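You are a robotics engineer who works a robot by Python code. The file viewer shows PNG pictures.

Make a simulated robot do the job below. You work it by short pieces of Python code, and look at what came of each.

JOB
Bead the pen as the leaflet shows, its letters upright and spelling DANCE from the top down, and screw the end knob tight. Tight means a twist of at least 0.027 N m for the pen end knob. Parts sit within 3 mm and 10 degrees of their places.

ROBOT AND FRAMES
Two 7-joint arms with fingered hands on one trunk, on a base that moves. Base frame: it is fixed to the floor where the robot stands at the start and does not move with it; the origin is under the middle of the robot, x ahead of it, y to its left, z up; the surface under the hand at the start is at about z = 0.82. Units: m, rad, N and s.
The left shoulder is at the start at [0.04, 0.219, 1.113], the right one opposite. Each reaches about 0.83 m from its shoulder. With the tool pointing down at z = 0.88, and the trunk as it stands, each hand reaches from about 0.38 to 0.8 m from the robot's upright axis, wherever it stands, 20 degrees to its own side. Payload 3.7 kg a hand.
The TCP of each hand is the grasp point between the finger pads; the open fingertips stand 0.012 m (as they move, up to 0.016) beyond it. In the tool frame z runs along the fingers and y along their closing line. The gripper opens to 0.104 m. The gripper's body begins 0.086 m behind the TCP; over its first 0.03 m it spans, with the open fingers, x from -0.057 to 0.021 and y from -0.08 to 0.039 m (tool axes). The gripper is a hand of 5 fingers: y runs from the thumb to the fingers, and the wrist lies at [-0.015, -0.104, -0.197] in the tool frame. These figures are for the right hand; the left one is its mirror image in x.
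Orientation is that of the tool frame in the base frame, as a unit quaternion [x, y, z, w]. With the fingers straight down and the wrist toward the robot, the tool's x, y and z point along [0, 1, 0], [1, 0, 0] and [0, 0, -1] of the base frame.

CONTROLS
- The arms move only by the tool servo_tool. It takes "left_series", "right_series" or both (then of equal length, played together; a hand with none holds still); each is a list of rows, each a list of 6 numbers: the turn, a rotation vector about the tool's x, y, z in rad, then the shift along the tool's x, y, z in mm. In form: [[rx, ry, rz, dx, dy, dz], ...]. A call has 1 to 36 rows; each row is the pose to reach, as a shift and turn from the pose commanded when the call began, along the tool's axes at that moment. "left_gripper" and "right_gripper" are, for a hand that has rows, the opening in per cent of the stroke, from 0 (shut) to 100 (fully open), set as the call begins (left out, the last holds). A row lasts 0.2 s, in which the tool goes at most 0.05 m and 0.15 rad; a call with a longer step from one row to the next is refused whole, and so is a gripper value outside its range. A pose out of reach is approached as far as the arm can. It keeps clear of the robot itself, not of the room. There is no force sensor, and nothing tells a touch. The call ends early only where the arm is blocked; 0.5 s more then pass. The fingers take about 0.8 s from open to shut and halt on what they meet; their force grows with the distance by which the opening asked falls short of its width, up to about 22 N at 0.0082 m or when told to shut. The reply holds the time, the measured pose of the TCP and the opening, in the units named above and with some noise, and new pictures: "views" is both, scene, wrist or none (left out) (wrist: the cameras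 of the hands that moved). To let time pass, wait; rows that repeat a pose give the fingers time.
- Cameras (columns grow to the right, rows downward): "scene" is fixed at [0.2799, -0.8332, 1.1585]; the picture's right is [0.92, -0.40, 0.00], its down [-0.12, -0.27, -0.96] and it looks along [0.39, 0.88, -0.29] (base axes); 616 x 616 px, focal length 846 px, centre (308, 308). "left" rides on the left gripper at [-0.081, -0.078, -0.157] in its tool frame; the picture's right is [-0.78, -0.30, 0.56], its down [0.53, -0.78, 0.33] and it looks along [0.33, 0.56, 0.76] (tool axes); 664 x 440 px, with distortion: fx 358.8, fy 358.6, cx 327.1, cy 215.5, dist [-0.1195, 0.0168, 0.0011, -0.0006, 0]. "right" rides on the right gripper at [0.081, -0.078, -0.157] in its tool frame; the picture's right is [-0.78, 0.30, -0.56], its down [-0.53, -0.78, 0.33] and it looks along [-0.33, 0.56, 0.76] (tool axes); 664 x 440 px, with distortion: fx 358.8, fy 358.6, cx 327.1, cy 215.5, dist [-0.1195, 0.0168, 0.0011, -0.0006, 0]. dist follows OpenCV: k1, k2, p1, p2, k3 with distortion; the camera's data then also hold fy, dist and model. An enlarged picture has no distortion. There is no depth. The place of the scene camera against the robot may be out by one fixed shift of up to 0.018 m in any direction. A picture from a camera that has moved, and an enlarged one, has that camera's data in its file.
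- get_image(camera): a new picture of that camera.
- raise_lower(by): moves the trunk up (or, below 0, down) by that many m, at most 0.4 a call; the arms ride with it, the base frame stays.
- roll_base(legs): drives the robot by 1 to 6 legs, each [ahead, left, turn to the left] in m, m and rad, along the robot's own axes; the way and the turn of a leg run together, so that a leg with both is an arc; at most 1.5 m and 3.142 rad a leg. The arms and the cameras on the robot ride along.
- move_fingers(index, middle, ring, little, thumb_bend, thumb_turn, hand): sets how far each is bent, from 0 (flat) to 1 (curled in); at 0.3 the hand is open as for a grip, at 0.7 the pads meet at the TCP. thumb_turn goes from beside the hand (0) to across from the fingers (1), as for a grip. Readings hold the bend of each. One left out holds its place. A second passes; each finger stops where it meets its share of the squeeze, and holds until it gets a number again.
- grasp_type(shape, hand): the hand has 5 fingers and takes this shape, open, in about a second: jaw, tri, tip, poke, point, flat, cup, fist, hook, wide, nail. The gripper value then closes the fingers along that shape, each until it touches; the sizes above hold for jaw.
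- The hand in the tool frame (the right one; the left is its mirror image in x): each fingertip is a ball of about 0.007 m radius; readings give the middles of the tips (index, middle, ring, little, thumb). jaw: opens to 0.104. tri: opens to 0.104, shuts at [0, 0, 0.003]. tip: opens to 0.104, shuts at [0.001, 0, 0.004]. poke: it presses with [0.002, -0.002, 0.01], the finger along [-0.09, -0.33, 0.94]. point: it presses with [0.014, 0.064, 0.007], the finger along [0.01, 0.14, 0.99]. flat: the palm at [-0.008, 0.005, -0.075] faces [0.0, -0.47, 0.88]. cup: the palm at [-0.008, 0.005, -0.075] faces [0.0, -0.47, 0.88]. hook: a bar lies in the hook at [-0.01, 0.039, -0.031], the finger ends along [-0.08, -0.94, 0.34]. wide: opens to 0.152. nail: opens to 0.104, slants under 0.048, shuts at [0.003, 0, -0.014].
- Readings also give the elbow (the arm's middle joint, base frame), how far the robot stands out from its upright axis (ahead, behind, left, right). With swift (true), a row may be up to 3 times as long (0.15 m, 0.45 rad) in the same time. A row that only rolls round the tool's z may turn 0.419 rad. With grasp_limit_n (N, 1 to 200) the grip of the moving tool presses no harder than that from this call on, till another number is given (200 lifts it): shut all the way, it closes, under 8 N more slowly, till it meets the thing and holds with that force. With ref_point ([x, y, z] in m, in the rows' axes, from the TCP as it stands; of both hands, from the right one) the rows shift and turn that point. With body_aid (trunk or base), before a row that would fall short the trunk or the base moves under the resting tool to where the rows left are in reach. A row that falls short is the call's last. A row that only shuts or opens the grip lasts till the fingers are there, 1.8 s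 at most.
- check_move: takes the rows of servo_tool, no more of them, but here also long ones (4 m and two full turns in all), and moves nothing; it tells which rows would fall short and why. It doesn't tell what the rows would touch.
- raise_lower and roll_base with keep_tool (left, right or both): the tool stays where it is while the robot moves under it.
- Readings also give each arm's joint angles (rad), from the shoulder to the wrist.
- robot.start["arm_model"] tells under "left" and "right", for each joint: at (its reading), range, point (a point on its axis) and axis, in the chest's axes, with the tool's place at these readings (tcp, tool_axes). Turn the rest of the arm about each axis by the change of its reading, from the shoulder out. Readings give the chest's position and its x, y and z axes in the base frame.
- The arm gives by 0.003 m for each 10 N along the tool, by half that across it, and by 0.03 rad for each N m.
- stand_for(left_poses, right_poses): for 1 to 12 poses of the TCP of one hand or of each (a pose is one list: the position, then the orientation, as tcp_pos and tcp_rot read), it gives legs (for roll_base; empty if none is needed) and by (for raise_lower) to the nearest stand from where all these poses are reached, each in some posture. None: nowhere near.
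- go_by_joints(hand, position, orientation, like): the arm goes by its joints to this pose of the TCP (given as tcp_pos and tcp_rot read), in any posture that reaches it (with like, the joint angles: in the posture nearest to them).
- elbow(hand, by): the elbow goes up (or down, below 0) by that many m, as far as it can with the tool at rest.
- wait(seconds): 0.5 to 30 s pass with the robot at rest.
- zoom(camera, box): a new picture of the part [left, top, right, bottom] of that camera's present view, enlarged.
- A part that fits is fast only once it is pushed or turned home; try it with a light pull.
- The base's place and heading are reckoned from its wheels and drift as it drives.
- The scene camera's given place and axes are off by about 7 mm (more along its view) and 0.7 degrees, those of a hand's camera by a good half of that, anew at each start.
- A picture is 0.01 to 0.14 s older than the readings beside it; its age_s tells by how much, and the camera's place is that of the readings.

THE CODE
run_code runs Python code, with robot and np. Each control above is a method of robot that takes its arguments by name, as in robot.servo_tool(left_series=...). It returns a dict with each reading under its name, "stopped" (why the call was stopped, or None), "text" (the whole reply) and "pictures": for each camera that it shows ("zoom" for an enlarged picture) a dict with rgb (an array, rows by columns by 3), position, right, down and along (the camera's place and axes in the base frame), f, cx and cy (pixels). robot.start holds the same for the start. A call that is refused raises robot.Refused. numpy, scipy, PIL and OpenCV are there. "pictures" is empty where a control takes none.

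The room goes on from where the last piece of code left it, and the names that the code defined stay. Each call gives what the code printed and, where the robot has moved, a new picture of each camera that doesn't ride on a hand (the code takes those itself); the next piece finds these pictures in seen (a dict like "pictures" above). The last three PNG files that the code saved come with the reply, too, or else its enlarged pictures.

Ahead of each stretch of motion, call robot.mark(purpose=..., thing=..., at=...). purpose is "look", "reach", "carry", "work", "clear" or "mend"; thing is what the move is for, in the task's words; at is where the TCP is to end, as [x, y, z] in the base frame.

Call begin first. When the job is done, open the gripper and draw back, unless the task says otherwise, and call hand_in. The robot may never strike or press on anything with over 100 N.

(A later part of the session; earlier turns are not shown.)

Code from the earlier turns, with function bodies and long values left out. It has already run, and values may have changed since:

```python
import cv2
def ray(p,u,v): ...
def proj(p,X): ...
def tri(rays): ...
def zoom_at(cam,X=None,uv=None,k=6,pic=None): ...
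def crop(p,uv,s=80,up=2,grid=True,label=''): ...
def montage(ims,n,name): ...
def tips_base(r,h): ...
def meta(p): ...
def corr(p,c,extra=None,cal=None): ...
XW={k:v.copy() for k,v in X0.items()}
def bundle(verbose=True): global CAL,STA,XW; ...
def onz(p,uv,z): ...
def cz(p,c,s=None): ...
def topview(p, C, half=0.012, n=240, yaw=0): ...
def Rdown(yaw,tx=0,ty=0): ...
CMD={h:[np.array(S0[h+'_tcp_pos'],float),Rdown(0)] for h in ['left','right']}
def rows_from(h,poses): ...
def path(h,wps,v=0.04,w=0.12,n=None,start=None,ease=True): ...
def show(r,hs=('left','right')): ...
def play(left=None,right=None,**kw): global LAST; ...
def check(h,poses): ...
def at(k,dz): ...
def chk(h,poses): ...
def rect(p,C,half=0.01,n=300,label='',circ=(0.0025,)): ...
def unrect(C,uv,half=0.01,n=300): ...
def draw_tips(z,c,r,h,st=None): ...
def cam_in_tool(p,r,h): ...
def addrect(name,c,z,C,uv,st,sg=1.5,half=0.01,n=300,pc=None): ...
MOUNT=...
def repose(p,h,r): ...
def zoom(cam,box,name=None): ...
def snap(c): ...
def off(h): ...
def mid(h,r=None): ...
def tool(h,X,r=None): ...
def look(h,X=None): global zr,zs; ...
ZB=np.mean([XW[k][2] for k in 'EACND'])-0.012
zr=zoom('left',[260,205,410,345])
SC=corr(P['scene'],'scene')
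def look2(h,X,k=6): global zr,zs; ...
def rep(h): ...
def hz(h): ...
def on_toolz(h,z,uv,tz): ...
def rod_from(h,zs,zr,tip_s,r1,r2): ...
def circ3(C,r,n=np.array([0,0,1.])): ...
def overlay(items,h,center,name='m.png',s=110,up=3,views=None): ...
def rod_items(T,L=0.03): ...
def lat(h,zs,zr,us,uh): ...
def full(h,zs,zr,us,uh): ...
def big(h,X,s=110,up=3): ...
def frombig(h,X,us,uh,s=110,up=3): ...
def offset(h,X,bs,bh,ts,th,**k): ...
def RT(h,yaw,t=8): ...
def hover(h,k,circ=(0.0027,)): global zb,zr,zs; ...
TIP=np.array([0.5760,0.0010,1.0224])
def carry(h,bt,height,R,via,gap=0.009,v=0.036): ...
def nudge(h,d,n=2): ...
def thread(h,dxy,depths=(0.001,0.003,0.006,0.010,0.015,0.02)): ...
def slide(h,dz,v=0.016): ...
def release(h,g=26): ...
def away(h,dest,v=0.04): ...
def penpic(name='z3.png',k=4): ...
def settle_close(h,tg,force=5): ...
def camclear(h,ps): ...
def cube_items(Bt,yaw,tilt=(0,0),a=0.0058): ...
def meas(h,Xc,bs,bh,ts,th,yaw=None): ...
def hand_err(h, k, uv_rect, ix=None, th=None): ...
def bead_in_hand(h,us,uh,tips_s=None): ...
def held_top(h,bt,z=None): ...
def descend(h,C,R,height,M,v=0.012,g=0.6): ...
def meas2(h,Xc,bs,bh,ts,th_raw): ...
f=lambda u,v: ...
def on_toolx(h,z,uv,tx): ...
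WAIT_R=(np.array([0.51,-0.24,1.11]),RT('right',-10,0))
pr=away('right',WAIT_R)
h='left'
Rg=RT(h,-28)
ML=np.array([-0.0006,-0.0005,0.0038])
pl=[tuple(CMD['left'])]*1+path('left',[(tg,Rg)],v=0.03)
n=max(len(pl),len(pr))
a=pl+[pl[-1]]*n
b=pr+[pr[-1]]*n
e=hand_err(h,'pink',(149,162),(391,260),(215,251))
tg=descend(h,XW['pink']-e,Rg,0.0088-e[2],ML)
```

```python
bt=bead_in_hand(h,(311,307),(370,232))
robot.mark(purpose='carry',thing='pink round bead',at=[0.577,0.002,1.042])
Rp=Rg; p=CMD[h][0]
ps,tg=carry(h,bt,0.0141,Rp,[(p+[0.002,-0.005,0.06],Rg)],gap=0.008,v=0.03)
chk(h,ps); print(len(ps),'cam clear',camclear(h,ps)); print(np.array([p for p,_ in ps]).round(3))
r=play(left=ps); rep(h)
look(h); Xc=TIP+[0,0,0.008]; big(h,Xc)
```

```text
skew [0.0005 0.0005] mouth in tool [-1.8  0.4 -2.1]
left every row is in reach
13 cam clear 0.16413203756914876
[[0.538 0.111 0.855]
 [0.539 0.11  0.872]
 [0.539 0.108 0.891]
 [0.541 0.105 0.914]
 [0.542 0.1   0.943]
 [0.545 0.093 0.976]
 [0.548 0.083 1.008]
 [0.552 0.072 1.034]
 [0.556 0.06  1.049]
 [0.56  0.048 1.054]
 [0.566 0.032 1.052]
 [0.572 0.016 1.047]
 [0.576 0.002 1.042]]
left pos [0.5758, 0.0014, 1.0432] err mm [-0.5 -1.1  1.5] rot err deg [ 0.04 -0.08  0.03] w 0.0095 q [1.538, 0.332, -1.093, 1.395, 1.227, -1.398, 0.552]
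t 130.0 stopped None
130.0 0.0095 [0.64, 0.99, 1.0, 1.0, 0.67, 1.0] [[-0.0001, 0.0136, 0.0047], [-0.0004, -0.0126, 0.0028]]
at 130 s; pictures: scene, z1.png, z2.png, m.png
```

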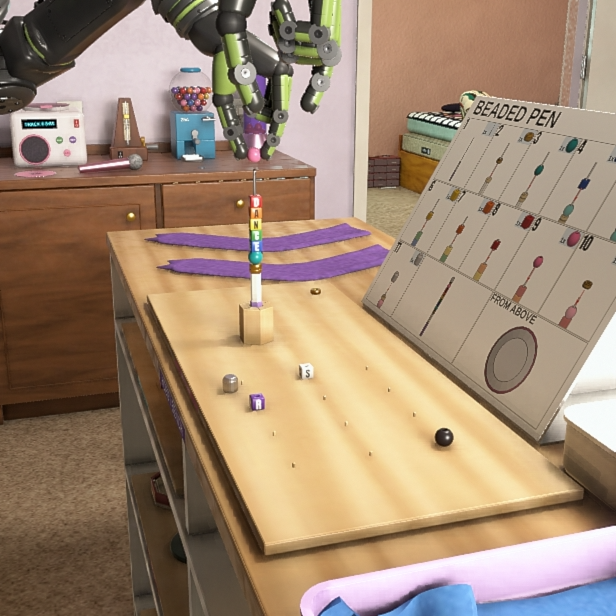

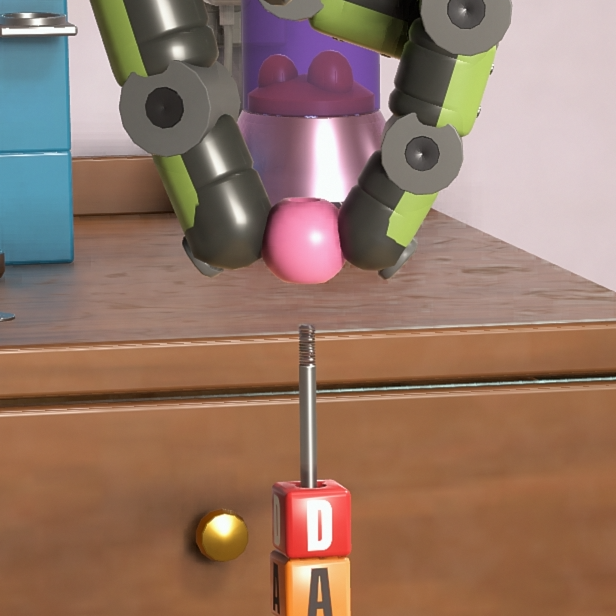

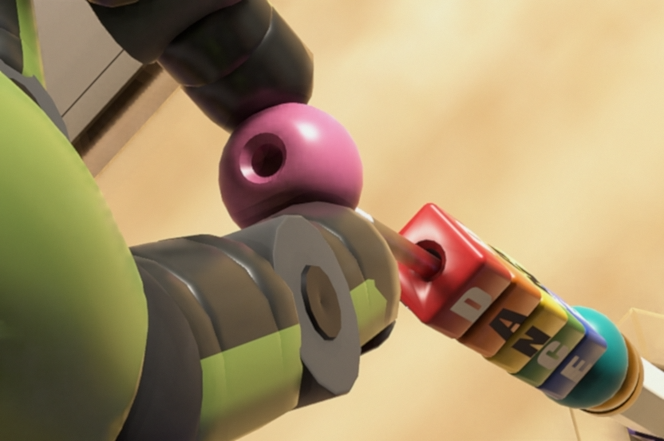

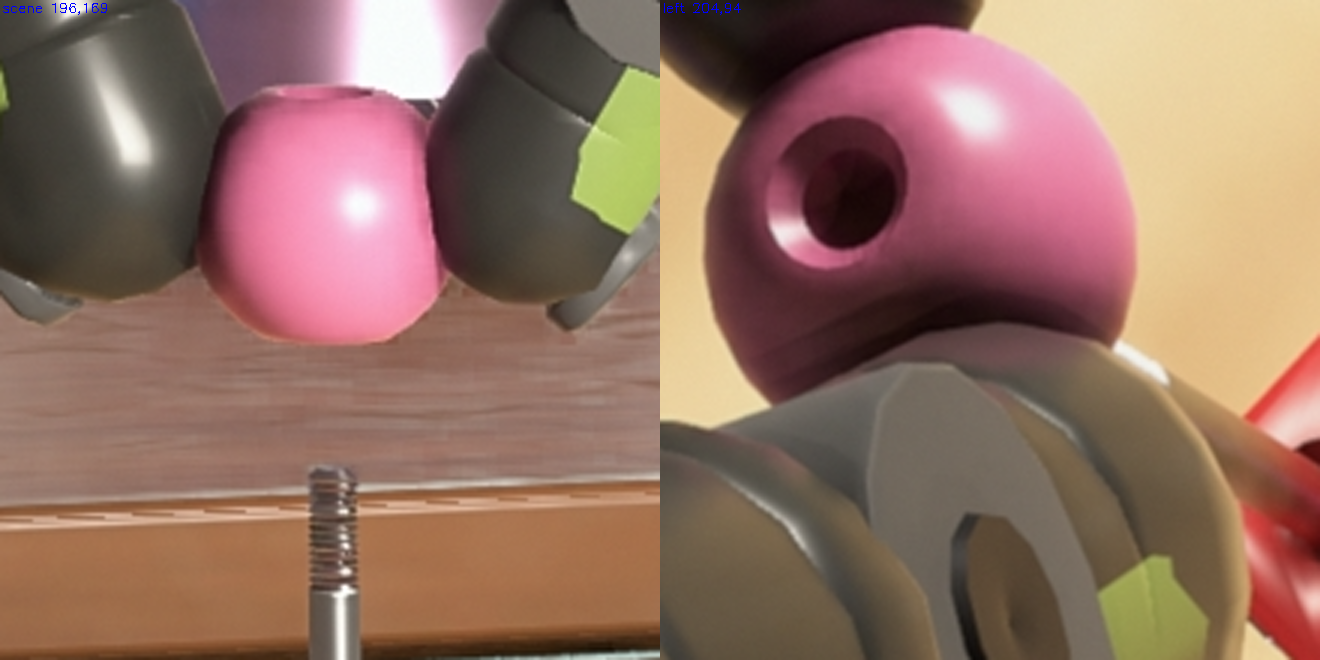

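```python
d1=offset(h,Xc,(323.5,215),(921,240),(332.5,466),(1280,484))
d2=offset(h,Xc,(323,92),(837,192),(332.5,466),(1280,484))
d=2*d1-d2; print(d*1000)
nudge(h,[d[0]*0.9,d[1]*0.8,d[2]+0.003])
look(h); Xc=TIP+[0,0,0.004]; big(h,Xc)
```

```text
bead [ 5.7490e-01 -7.0000e-04  1.0373e+00] rod [5.7560e-01 2.0000e-04 1.0227e+00] move mm [  0.69   0.89 -14.7 ]
bead [ 5.7510e-01 -6.0000e-04  1.0444e+00] rod [5.7560e-01 2.0000e-04 1.0227e+00] move mm [  0.58   0.76 -21.75]
[ 0.8040936   1.01863189 -7.64507335]
left pos [0.5773, 0.0037, 1.0384] err mm [0.3 0.4 1.4] rot err deg [-0.02  0.02  0.03] w 0.0095 q [1.531, 0.333, -1.093, 1.393, 1.223, -1.391, 0.546]
t 130.7 stopped None
moved [ 1.5  2.3 -4.8] asked [ 0.7  0.8 -4.6]
at 131 s; pictures: scene, z1.png, z2.png, m.png
```

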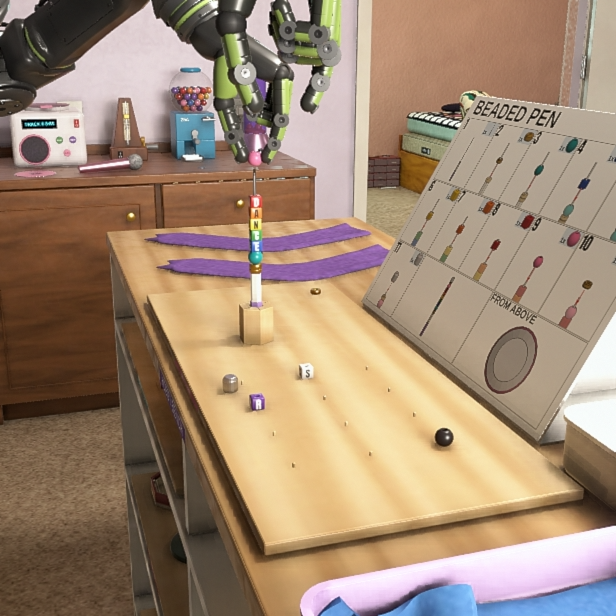

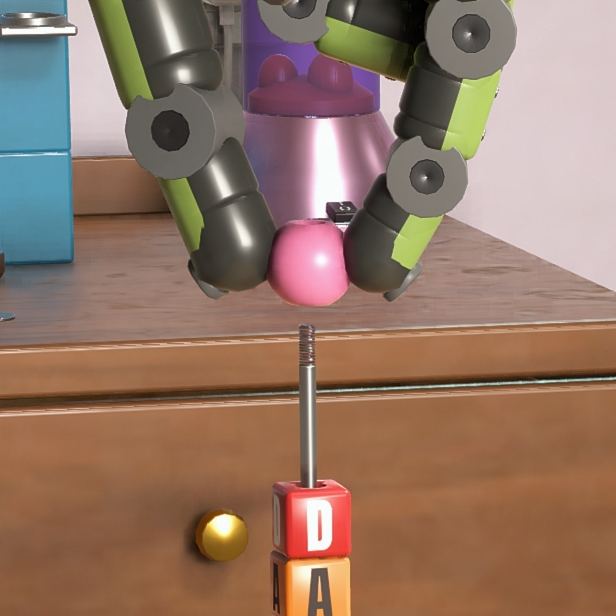

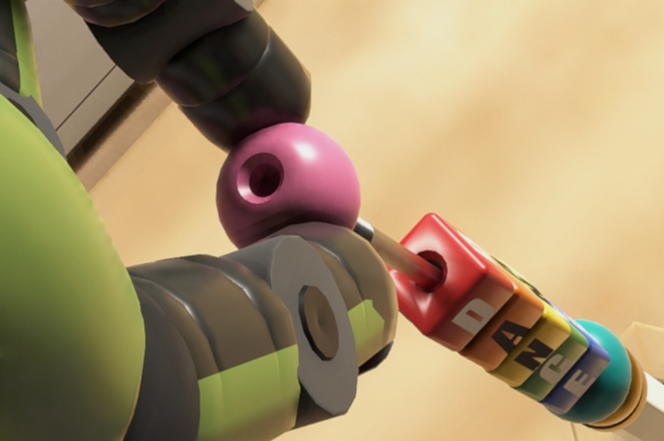

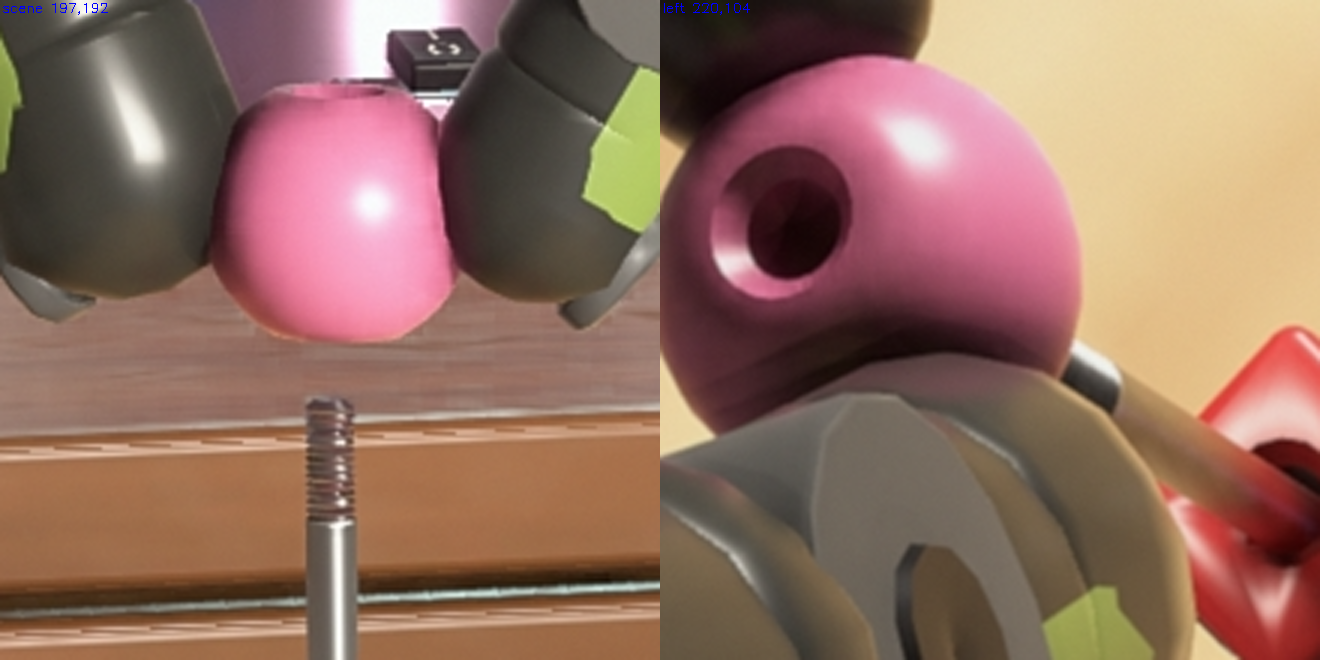

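```python
d=offset(h,Xc,(336,214),(866,270),(330,399),(1190,460))
robot.mark(purpose='work',thing='pink round bead onto the rod',at=[0.576,0.003,1.006])
if np.linalg.norm(d[:2])<0.0022:
    thread(h,d*0.65,depths=(0.0005,0.002,0.004,0.007,0.011,0.016,0.022))
    look(h)
```

```text
bead [0.5767 0.0016 1.033 ] rod [0.576  0.0012 1.0224] move mm [ -0.68  -0.45 -10.66]
left pos [0.5744, 0.0038, 1.0158] err mm [-2.2  0.8  0.8] rot err deg [ 0.04 -0.08  0.03] w 0.0095 q [1.485, 0.349, -1.105, 1.429, 1.196, -1.363, 0.56]
t 132.4 stopped None
132.4 0.0095 [0.64, 0.99, 1.0, 1.0, 0.67, 1.0] [[-0.0001, 0.0136, 0.0047], [-0.0004, -0.0126, 0.0028]]
moved [ -2.9   0.1 -22.6]
at 132 s; pictures: scene, z1.png, z2.png
```

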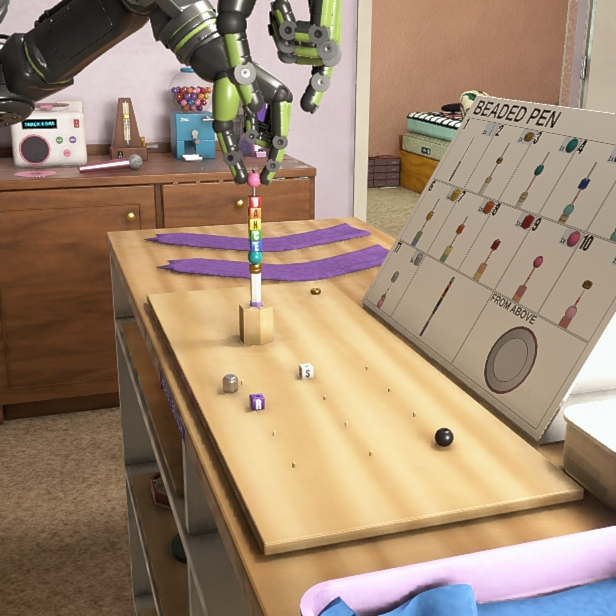

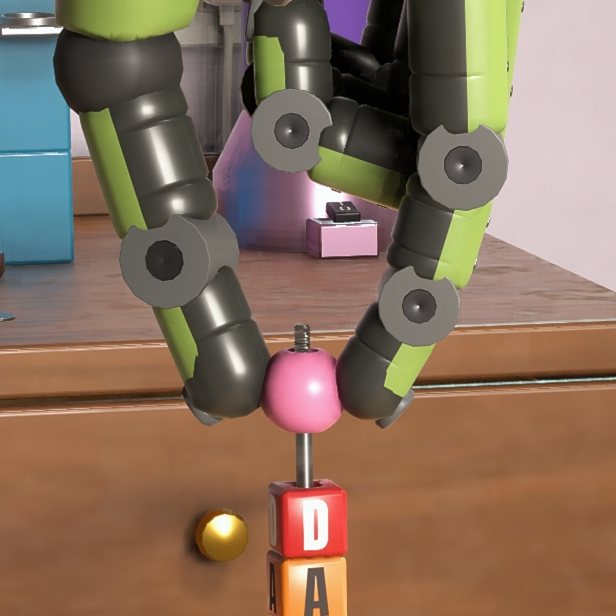

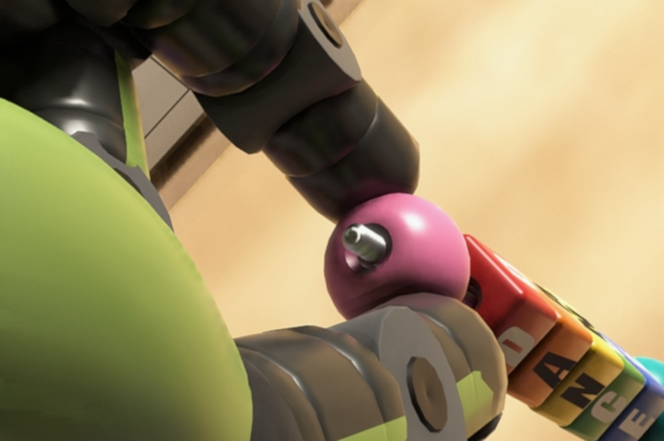

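```python
p,R=CMD[h]
r=play(left=[(p+[0.001,0,-0.004],R),(p+[0.0012,0,-0.008],R)])
robot.mark(purpose='clear',thing='pink round bead',at=[0.6,0.05,1.01])
release(h,28)
penpic('z3.png')
robot.mark(purpose='reach',thing='second gold spacer bead',at=[0.711,0.138,0.85])
Rg=Rdown(8)
tg=np.r_[XW['sp2'][:2],ZB+0.032]-Rg.apply([-0.003,0,-0.0148])
p,R=CMD[h]; x=R.apply([1,0,0]); x[2]=0
pl=path(h,[(p+0.045*x+[0,0,0.002],R),(tg+[-0.02,0.012,0.06],Rdown(0)),(tg,Rg)],v=0.035)
chk(h,pl); print(len(pl),'cam clear',camclear(h,pl)); print(np.array([p for p,_ in pl]).round(3))
```

```text
left pos [0.576, 0.0042, 1.0064] err mm [-1.8  1.2 -0.6] rot err deg [ 0.03 -0.08 -0.07] w 0.0108 q [1.468, 0.351, -1.11, 1.431, 1.185, -1.347, 0.559]
t 133.1 stopped None
left pos [0.5769, 0.0034, 1.0069] err mm [-0.9  0.4 -0.1] rot err deg [ 0.   -0.24  0.04] w 0.03 q [1.468, 0.351, -1.11, 1.431, 1.185, -1.347, 0.559]
t 134.4 stopped None
134.4 0.03 [0.58, 0.94, 0.96, 0.97, 0.58, 1.0] [[0.0001, 0.0215, 0.0042], [0.0001, -0.0235, 0.0035]]
left every row is in reach
11 cam clear 0.08302433055861243
[[0.584 0.016 1.008]
 [0.593 0.032 1.009]
 [0.604 0.051 1.008]
 [0.62  0.076 1.   ]
 [0.639 0.104 0.982]
 [0.659 0.129 0.959]
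 [0.677 0.147 0.933]
 [0.69  0.153 0.91 ]
 [0.699 0.151 0.887]
 [0.706 0.147 0.866]
 [0.71  0.141 0.849]]
at 134 s; pictures: scene, z3.png
```

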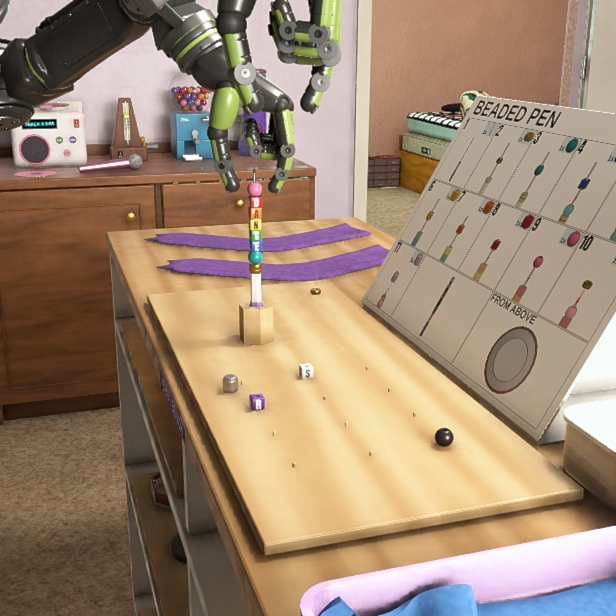

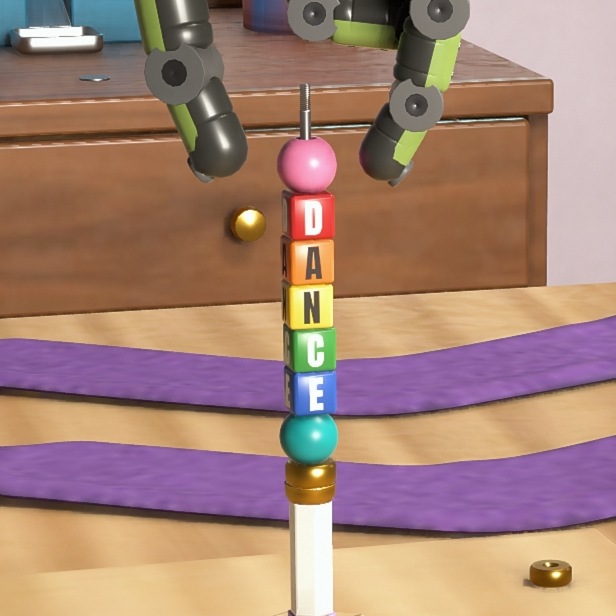

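```python
LAST=robot.grasp_type(shape='nail',hand='left')
r=play(left=pl,left_gripper=24); rep(h)
hover(h,'sp2',circ=(0.0027,0.00625))
```

```text
left pos [0.7086, 0.141, 0.8511] err mm [-1.5 -0.   1.9] rot err deg [-0.15 -0.17 -0.3 ] w 0.0247 q [1.332, 0.267, -1.26, 0.876, 0.792, -1.121, 0.799]
t 138.1 stopped None
138.1 0.0247 [0.71, 0.93, 0.95, 0.96, 0.5, 1.0] [[-0.0032, 0.0207, -0.0133], [-0.002, -0.0197, -0.0148]]
left 0 [371.  249.9] 26.6
left 4 [237.4 264. ] 27.0
left 0 [298.5  92.9] 41.3
left 4 [359.  314.3] 47.0
at 138 s; pictures: scene, z1.png, z2.png, m.png
```

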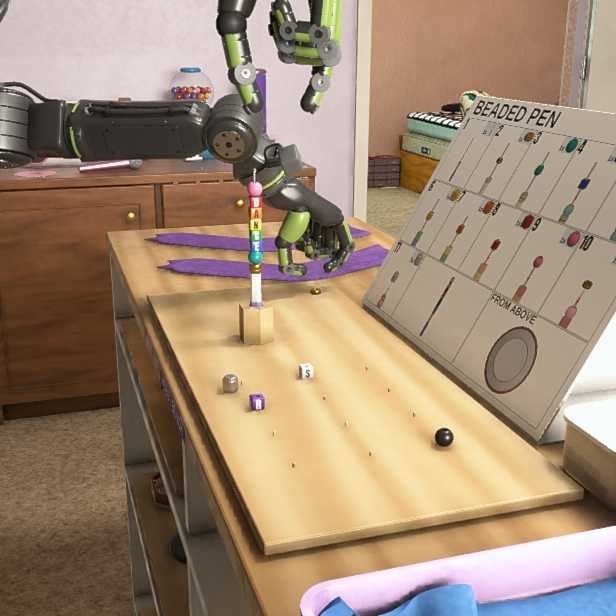

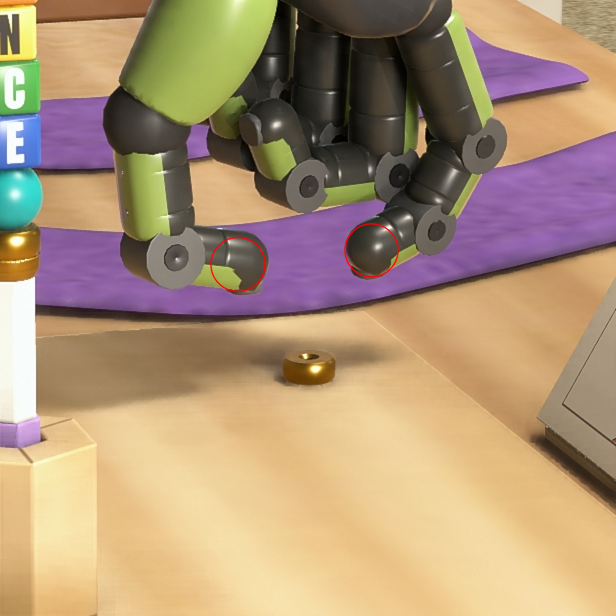

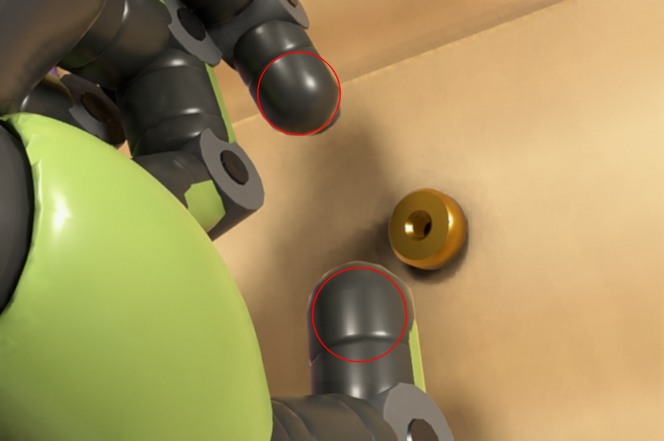

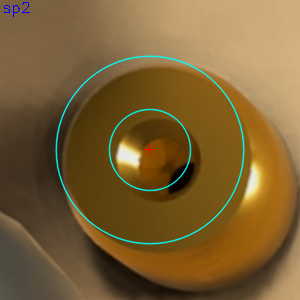

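```python
e=hand_err(h,'sp2',(158,159),(373,248),(239,262))
ml=np.array([-0.003,0.0003,-0.0148])
tgt=np.r_[(XW['sp2']-e)[:2],ZB+0.0058-e[2]]-Rg.apply(ml)
c=tgt-off(h)*[0.6,0.6,0.6]
r=play(left=path(h,[(c,Rg)],v=0.008)); rep(h)
print('miss',((np.array(r['left_tcp_pos'])-tgt)*1000).round(1))
look2(h,XW['sp2']+[0,0,0.003])
```

```text
hand err mm [0.5 0.4 0.4] [-0.   0.1 -0.2  0.  -0.1  0.   0.3  0.2  0.2]
left pos [0.7111, 0.1414, 0.8247] err mm [0.8 0.8 3.2] rot err deg [-0.23 -0.26 -0.3 ] w 0.025 q [1.292, 0.251, -1.264, 0.84, 0.766, -1.068, 0.805]
t 139.2 stopped None
139.2 0.025 [0.71, 0.93, 0.95, 0.96, 0.5, 1.0] [[-0.0025, 0.02, -0.0144], [-0.002, -0.0197, -0.0148]]
miss [1.8 0.8 2.1]
at 139 s; pictures: scene, z1.png, z2.png
```

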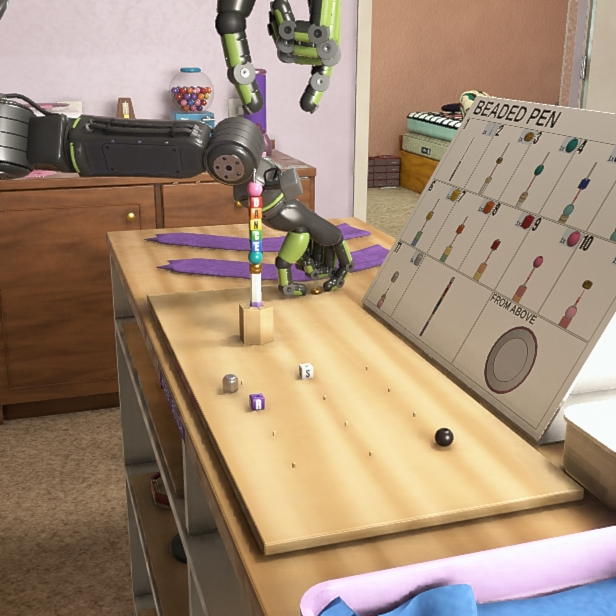

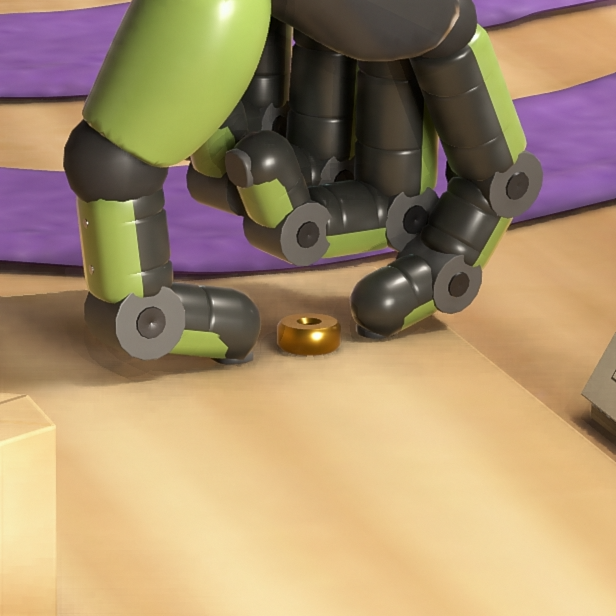

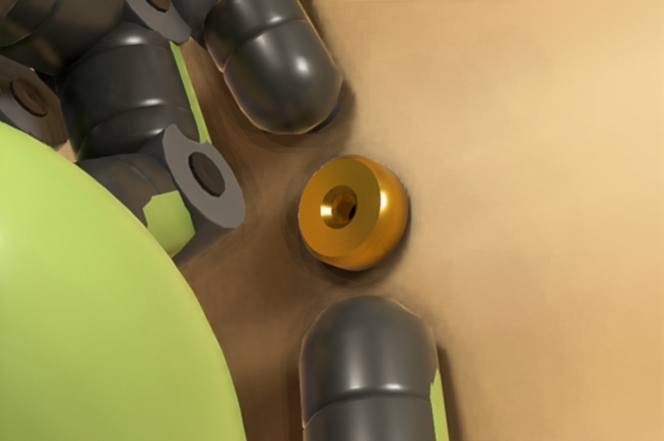

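```python
r=play(left=[tuple(CMD['left'])],left_gripper=0,grasp_limit_n=5); rep('left')
ims=[hz('left')['rgb']]
robot.mark(purpose='carry',thing='second gold spacer bead',at=[0.58,0.005,1.03])
p,R=CMD['left']
r=play(left=[(p+[0,0,d],R) for d in (0.004,0.008)]); rep('left')
ims.append(hz('left')['rgb'])
LAST=robot.wait(seconds=1.0); rep('left'); ims.append(hz('left')['rgb'])
zs=zoom_at('scene',X=XW['sp2']+[0,0,0.004],pic=SC,k=6); ims.append(cv2.resize(zs['rgb'][198:418,142:474],(664,440),interpolation=cv2.INTER_CUBIC))
montage([cv2.resize(i,(664,440)) for i in ims],2,'m.png')
```

```text
left pos [0.7114, 0.1411, 0.8249] err mm [1.1 0.5 3.4] rot err deg [-0.14 -0.33 -0.3 ] w 0.0149 q [1.292, 0.251, -1.264, 0.84, 0.766, -1.066, 0.805]
t 139.9 stopped None
139.9 0.0149 [0.73, 0.93, 0.95, 0.96, 0.5, 1.0] [[-0.0036, 0.0128, -0.0133], [-0.0036, -0.0142, -0.0154]]
left pos [0.7104, 0.1412, 0.831] err mm [0.1 0.6 1.5] rot err deg [-0.24 -0.1  -0.3 ] w 0.0074 q [1.299, 0.253, -1.26, 0.846, 0.77, -1.082, 0.801]
t 141.0 stopped None
141.0 0.0074 [0.74, 0.97, 0.99, 1.0, 0.5, 1.0] [[-0.0024, 0.0103, -0.013], [-0.0031, -0.0128, -0.0145]]
142.0 0.0077 [0.75, 1.0, 1.0, 1.0, 0.5, 1.0] [[-0.0044, 0.01, -0.0139], [-0.0023, -0.0121, -0.0153]]
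at 142 s; pictures: scene, m.png
```

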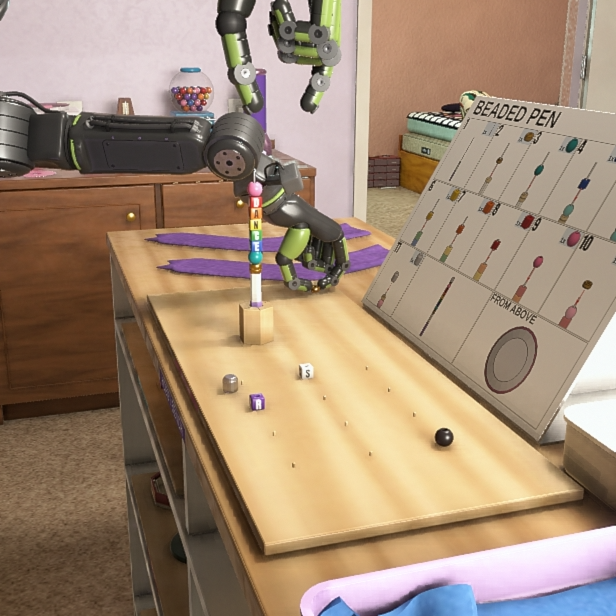

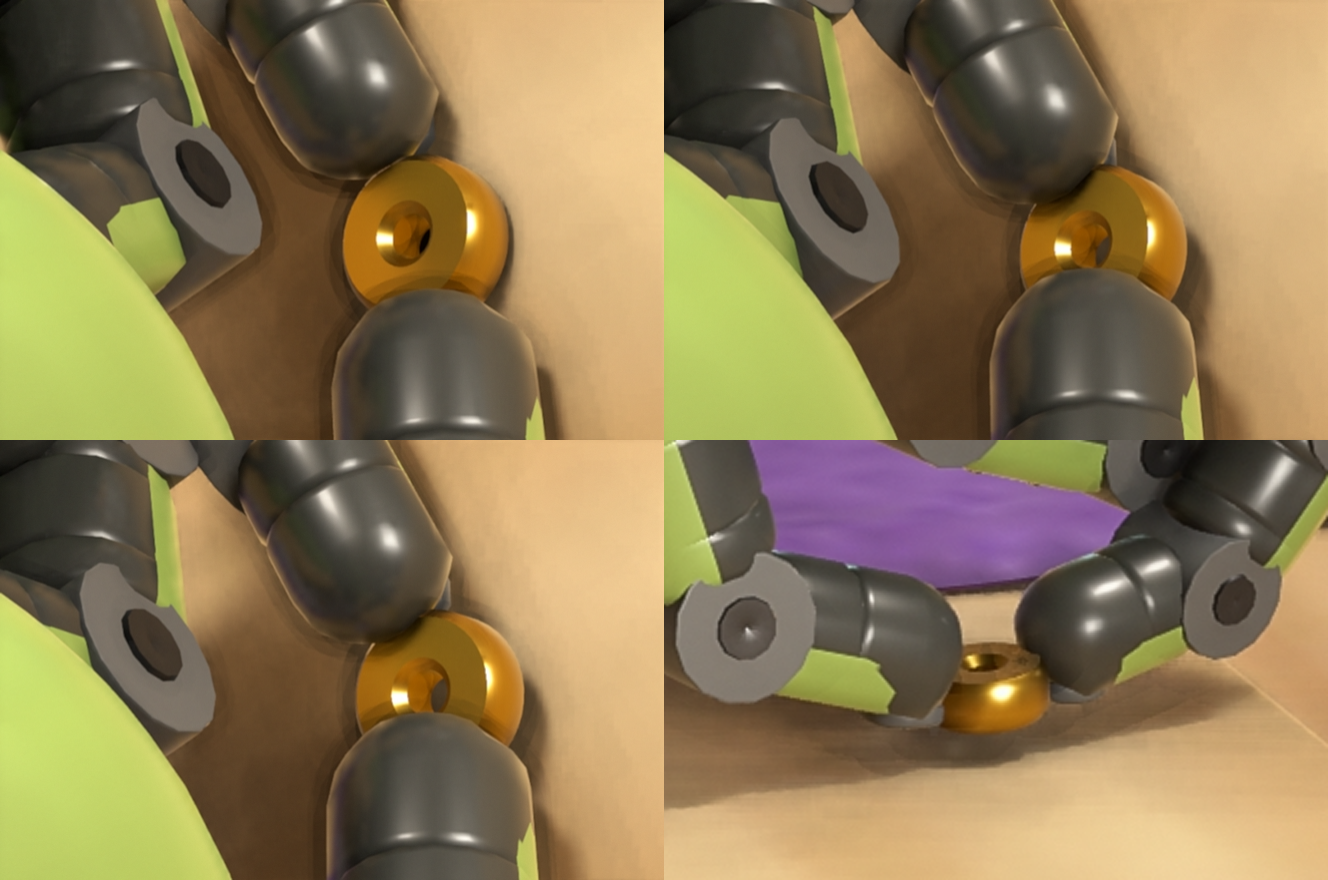

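```python
a=[ims[2],ims[3]]
LAST=robot.wait(seconds=1.5); rep('left'); a.append(hz('left')['rgb'])
zs=zoom_at('scene',X=XW['sp2']+[0,0,0.004],pic=SC,k=6); a.append(cv2.resize(zs['rgb'][198:418,142:474],(664,440),interpolation=cv2.INTER_CUBIC))
montage([cv2.resize(i,(664,440)) for i in a],2,'m.png')
```

```text
143.5 0.0077 [0.75, 1.0, 1.0, 1.0, 0.5, 1.0] [[-0.0044, 0.01, -0.0139], [-0.0023, -0.0121, -0.0153]]
at 144 s; pictures: scene, m.png
```

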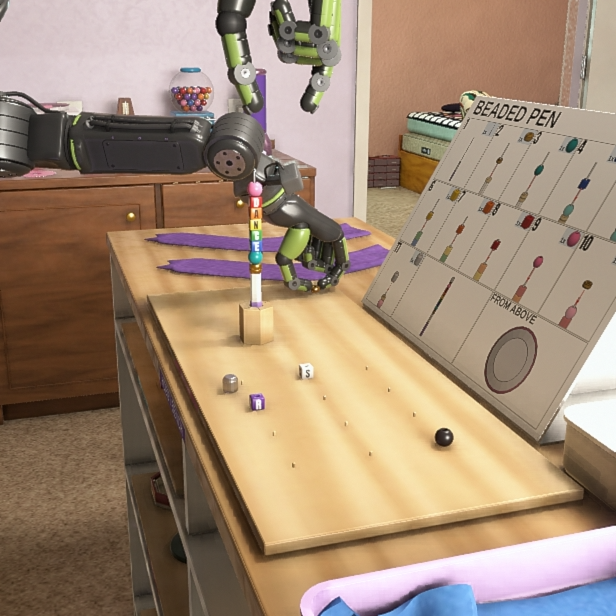

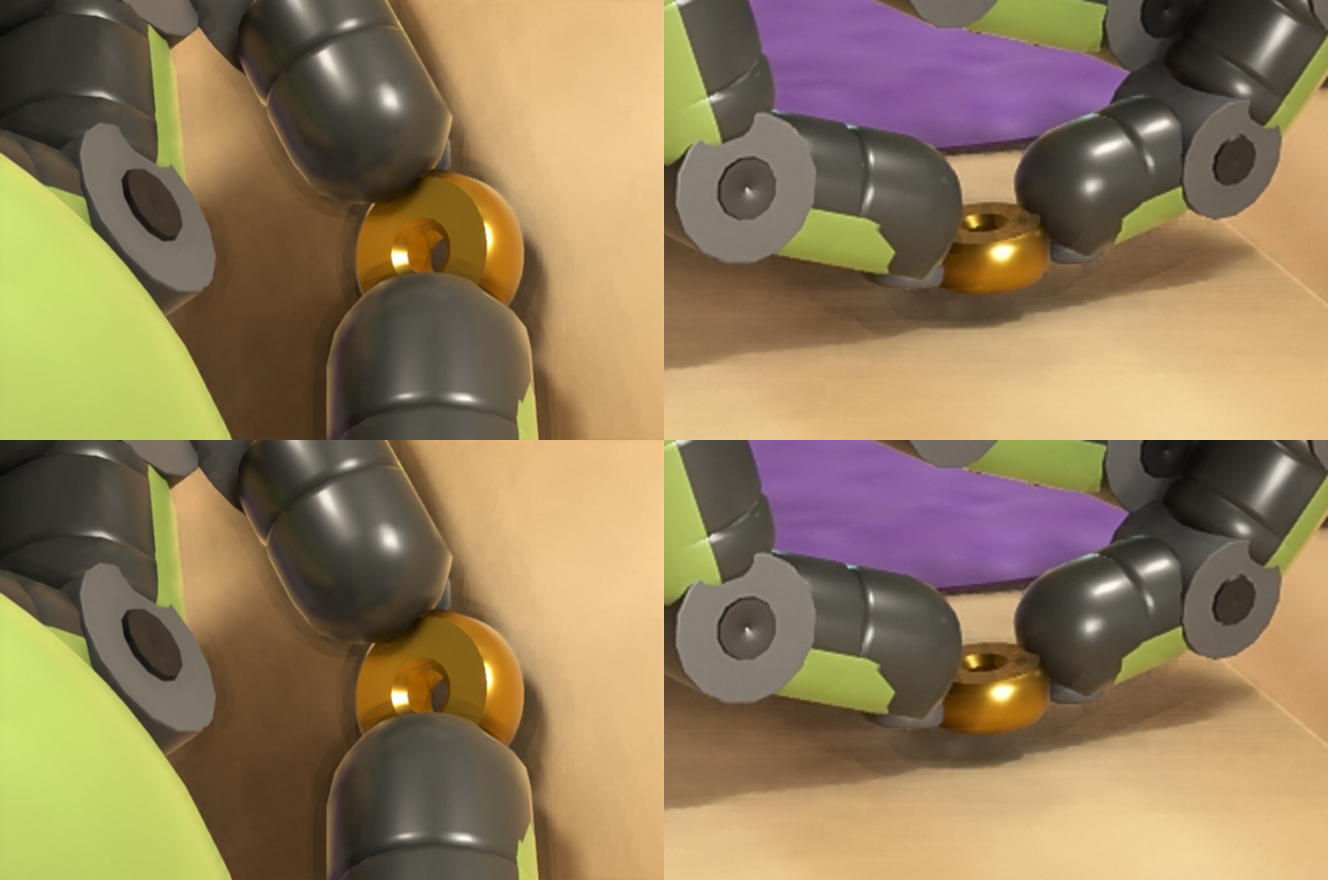

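```python
z=hz('left')
Xh,e=tri([ray(corr(zs,'scene'),142+(984-664)/2,198+(662-440)/2),ray(corr(z,'left'),421,248)]); bt=tool('left',Xh); print(e,bt)
bt=on_toolz('left',z,(421,248),-0.0102); print(bt)
Rp=Rdown(-35); p=CMD[h][0]
ps,tg=carry(h,bt,0.006,Rp,[(p+[-0.006,-0.004,0.06],Rdown(5))],gap=0.011,v=0.024)
chk(h,ps); print(len(ps),'cam clear',camclear(h,ps)); print(np.array([p for p,_ in ps]).round(3))
r=play(left=ps); rep(h)
look(h); Xc=TIP+[0,0,0.008]; big(h,Xc)
```

```text
[np.float64(0.0005787652767777218), np.float64(0.0005787652767776724)] [-0.0037366  -0.00181969 -0.01105921]
[-0.00349418 -0.00080582 -0.0102    ]
left every row is in reach
17 cam clear 0.07867123447302034
[[0.71  0.14  0.841]
 [0.709 0.14  0.854]
 [0.707 0.139 0.87 ]
 [0.705 0.137 0.887]
 [0.701 0.134 0.905]
 [0.695 0.128 0.926]
 [0.687 0.12  0.949]
 [0.677 0.109 0.972]
 [0.666 0.096 0.994]
 [0.653 0.083 1.013]
 [0.64  0.069 1.027]
 [0.628 0.055 1.036]
 [0.617 0.043 1.04 ]
 [0.606 0.032 1.04 ]
 [0.596 0.021 1.037]
 [0.586 0.011 1.033]
 [0.579 0.003 1.029]]
left pos [0.5777, 0.0058, 1.0299] err mm [-1.   2.4  1.2] rot err deg [-0.05 -0.15  0.03] w 0.0071 q [1.539, 0.321, -1.138, 1.401, 1.197, -1.388, 0.408]
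t 147.4 stopped None
147.4 0.0071 [0.74, 1.0, 1.0, 1.0, 0.5, 1.0] [[-0.0022, 0.0101, -0.013], [-0.0024, -0.0129, -0.0146]]
at 147 s; pictures: scene, z1.png, z2.png, m.png
```

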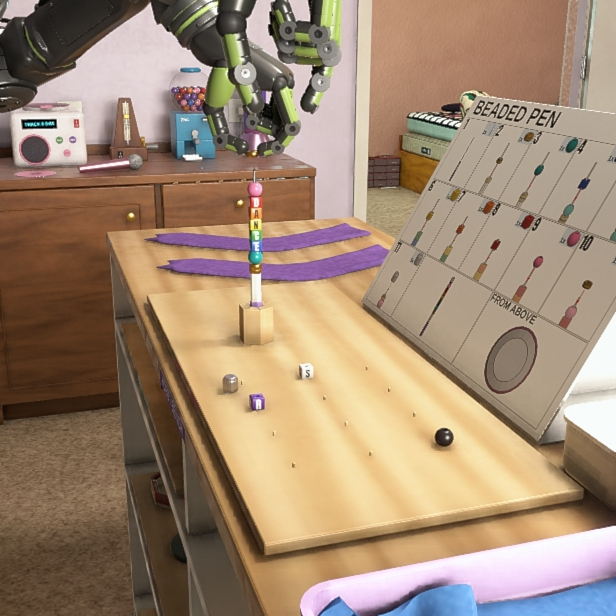

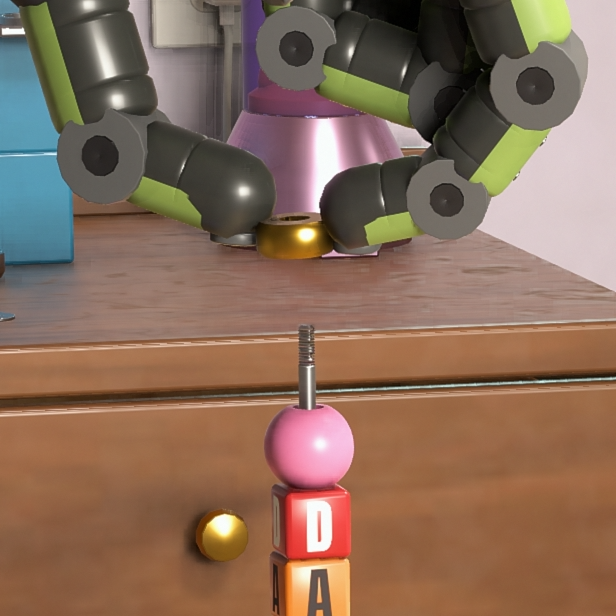

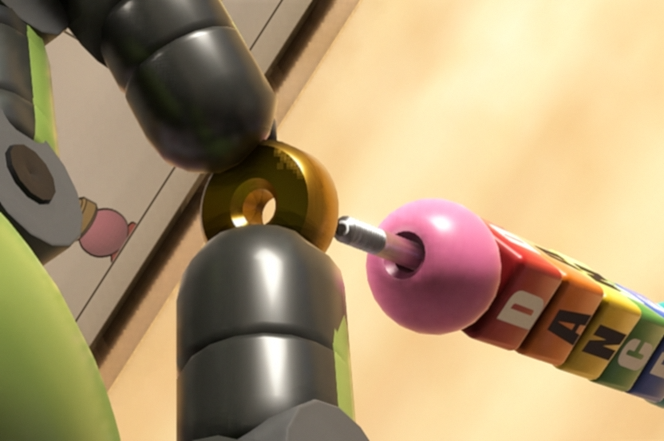

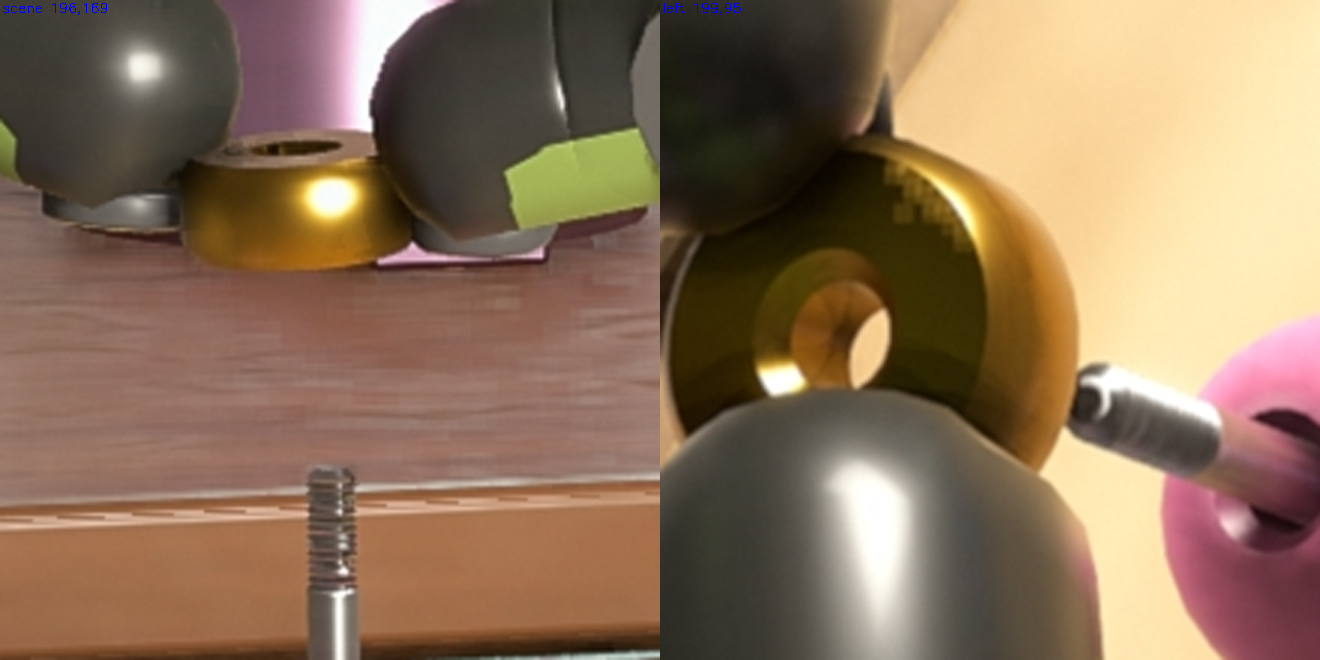

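```python
d=offset(h,Xc,(296,148),(824,326),(331.5,466),(1195,437))
print(full(h,zs,zr,*frombig(h,Xc,(296,148),(824,326)))[0]-full(h,zs,zr,*frombig(h,Xc,(331.5,466),(1090,397)))[0])
TILT=np.array([0.0003,0.0002,0])
d=d-TILT
nudge(h,[d[0]*0.9,d[1]*0.75,d[2]+0.006+0.0032])
look(h); Xc=TIP+[0,0,0.002]; big(h,Xc)
```

```text
bead [0.5745 0.0027 1.0408] rod [0.5762 0.0019 1.0224] move mm [  1.68  -0.75 -18.44]
[-0.00161463  0.0007641   0.01847284]
left pos [0.5798, 0.0025, 1.0197] err mm [-0.1 -0.2  0.2] rot err deg [-0.15  0.05  0.03] w 0.0071 q [1.524, 0.319, -1.143, 1.401, 1.187, -1.372, 0.408]
t 148.0 stopped None
moved [  2.1  -3.3 -10.2] asked [ 1.2 -0.7 -9.2]
at 148 s; pictures: scene, z1.png, z2.png, m.png
```

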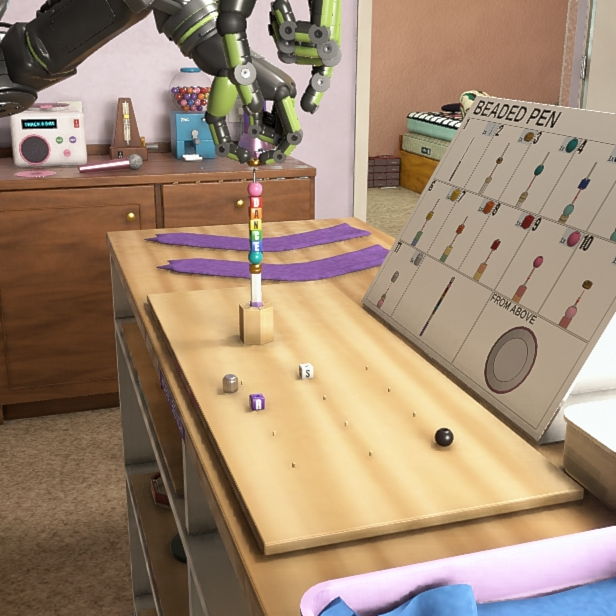

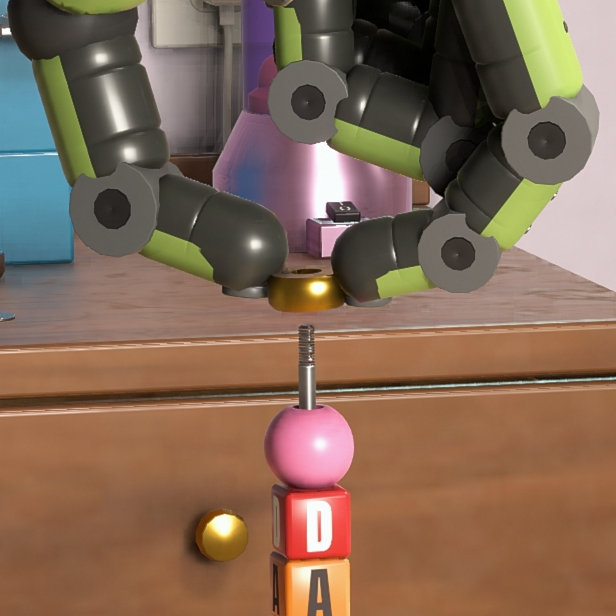

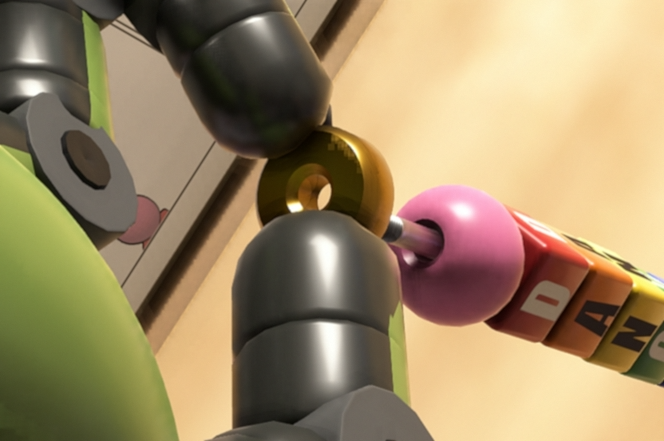

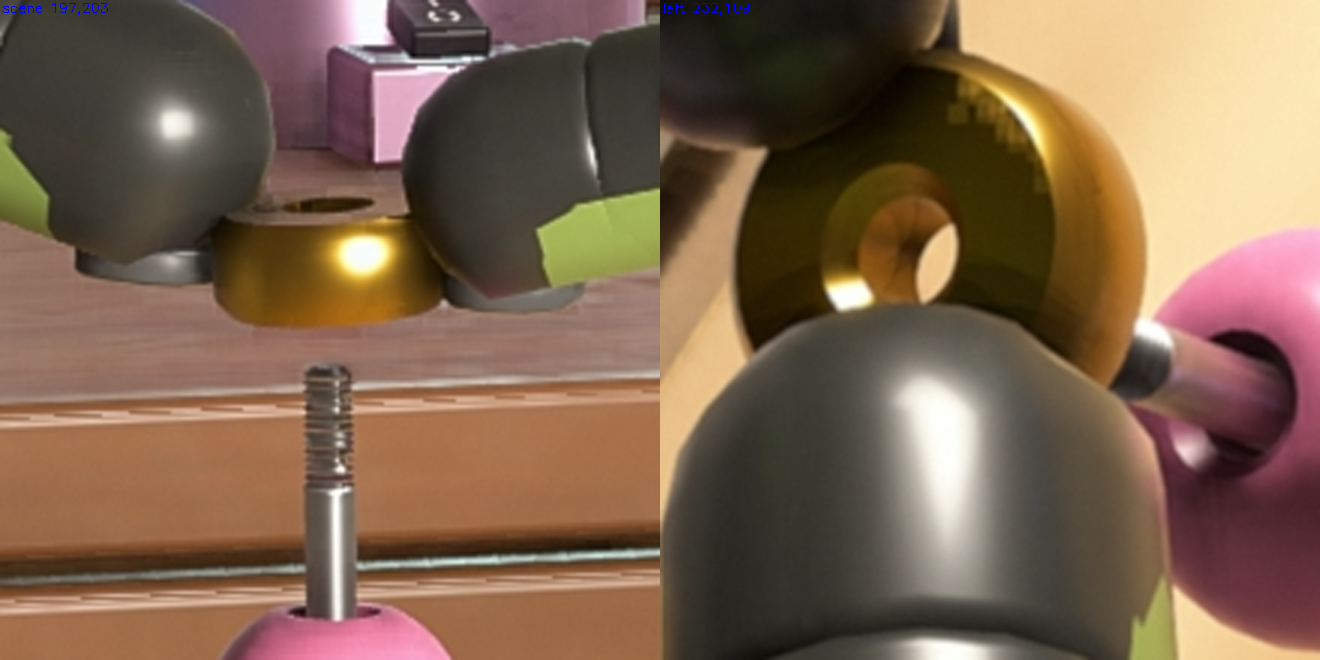

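```python
d=offset(h,Xc,(329,205),(892,240),(328.5,365),(1200,382))-TILT
robot.mark(purpose='work',thing='second gold spacer bead onto the rod',at=[0.579,0.003,1.004])
if np.linalg.norm(d[:2])<0.0016:
    thread(h,d*0.6,depths=(0.001,0.003,0.005,0.008,0.011))
    look(h)
```

```text
bead [ 5.753e-01 -8.000e-04  1.032e+00] rod [0.5755 0.     1.0226] move mm [ 0.16  0.86 -9.41]
left pos [0.579, 0.0038, 1.0087] err mm [-0.8  0.7  0.2] rot err deg [-0.05  0.1   0.03] w 0.0071 q [1.501, 0.326, -1.15, 1.417, 1.169, -1.358, 0.415]
t 149.5 stopped None
149.5 0.0071 [0.74, 1.0, 1.0, 1.0, 0.5, 1.0] [[-0.0022, 0.0101, -0.013], [-0.0024, -0.0129, -0.0146]]
moved [ -0.8   1.3 -11. ]
at 149 s; pictures: scene, z1.png, z2.png
```

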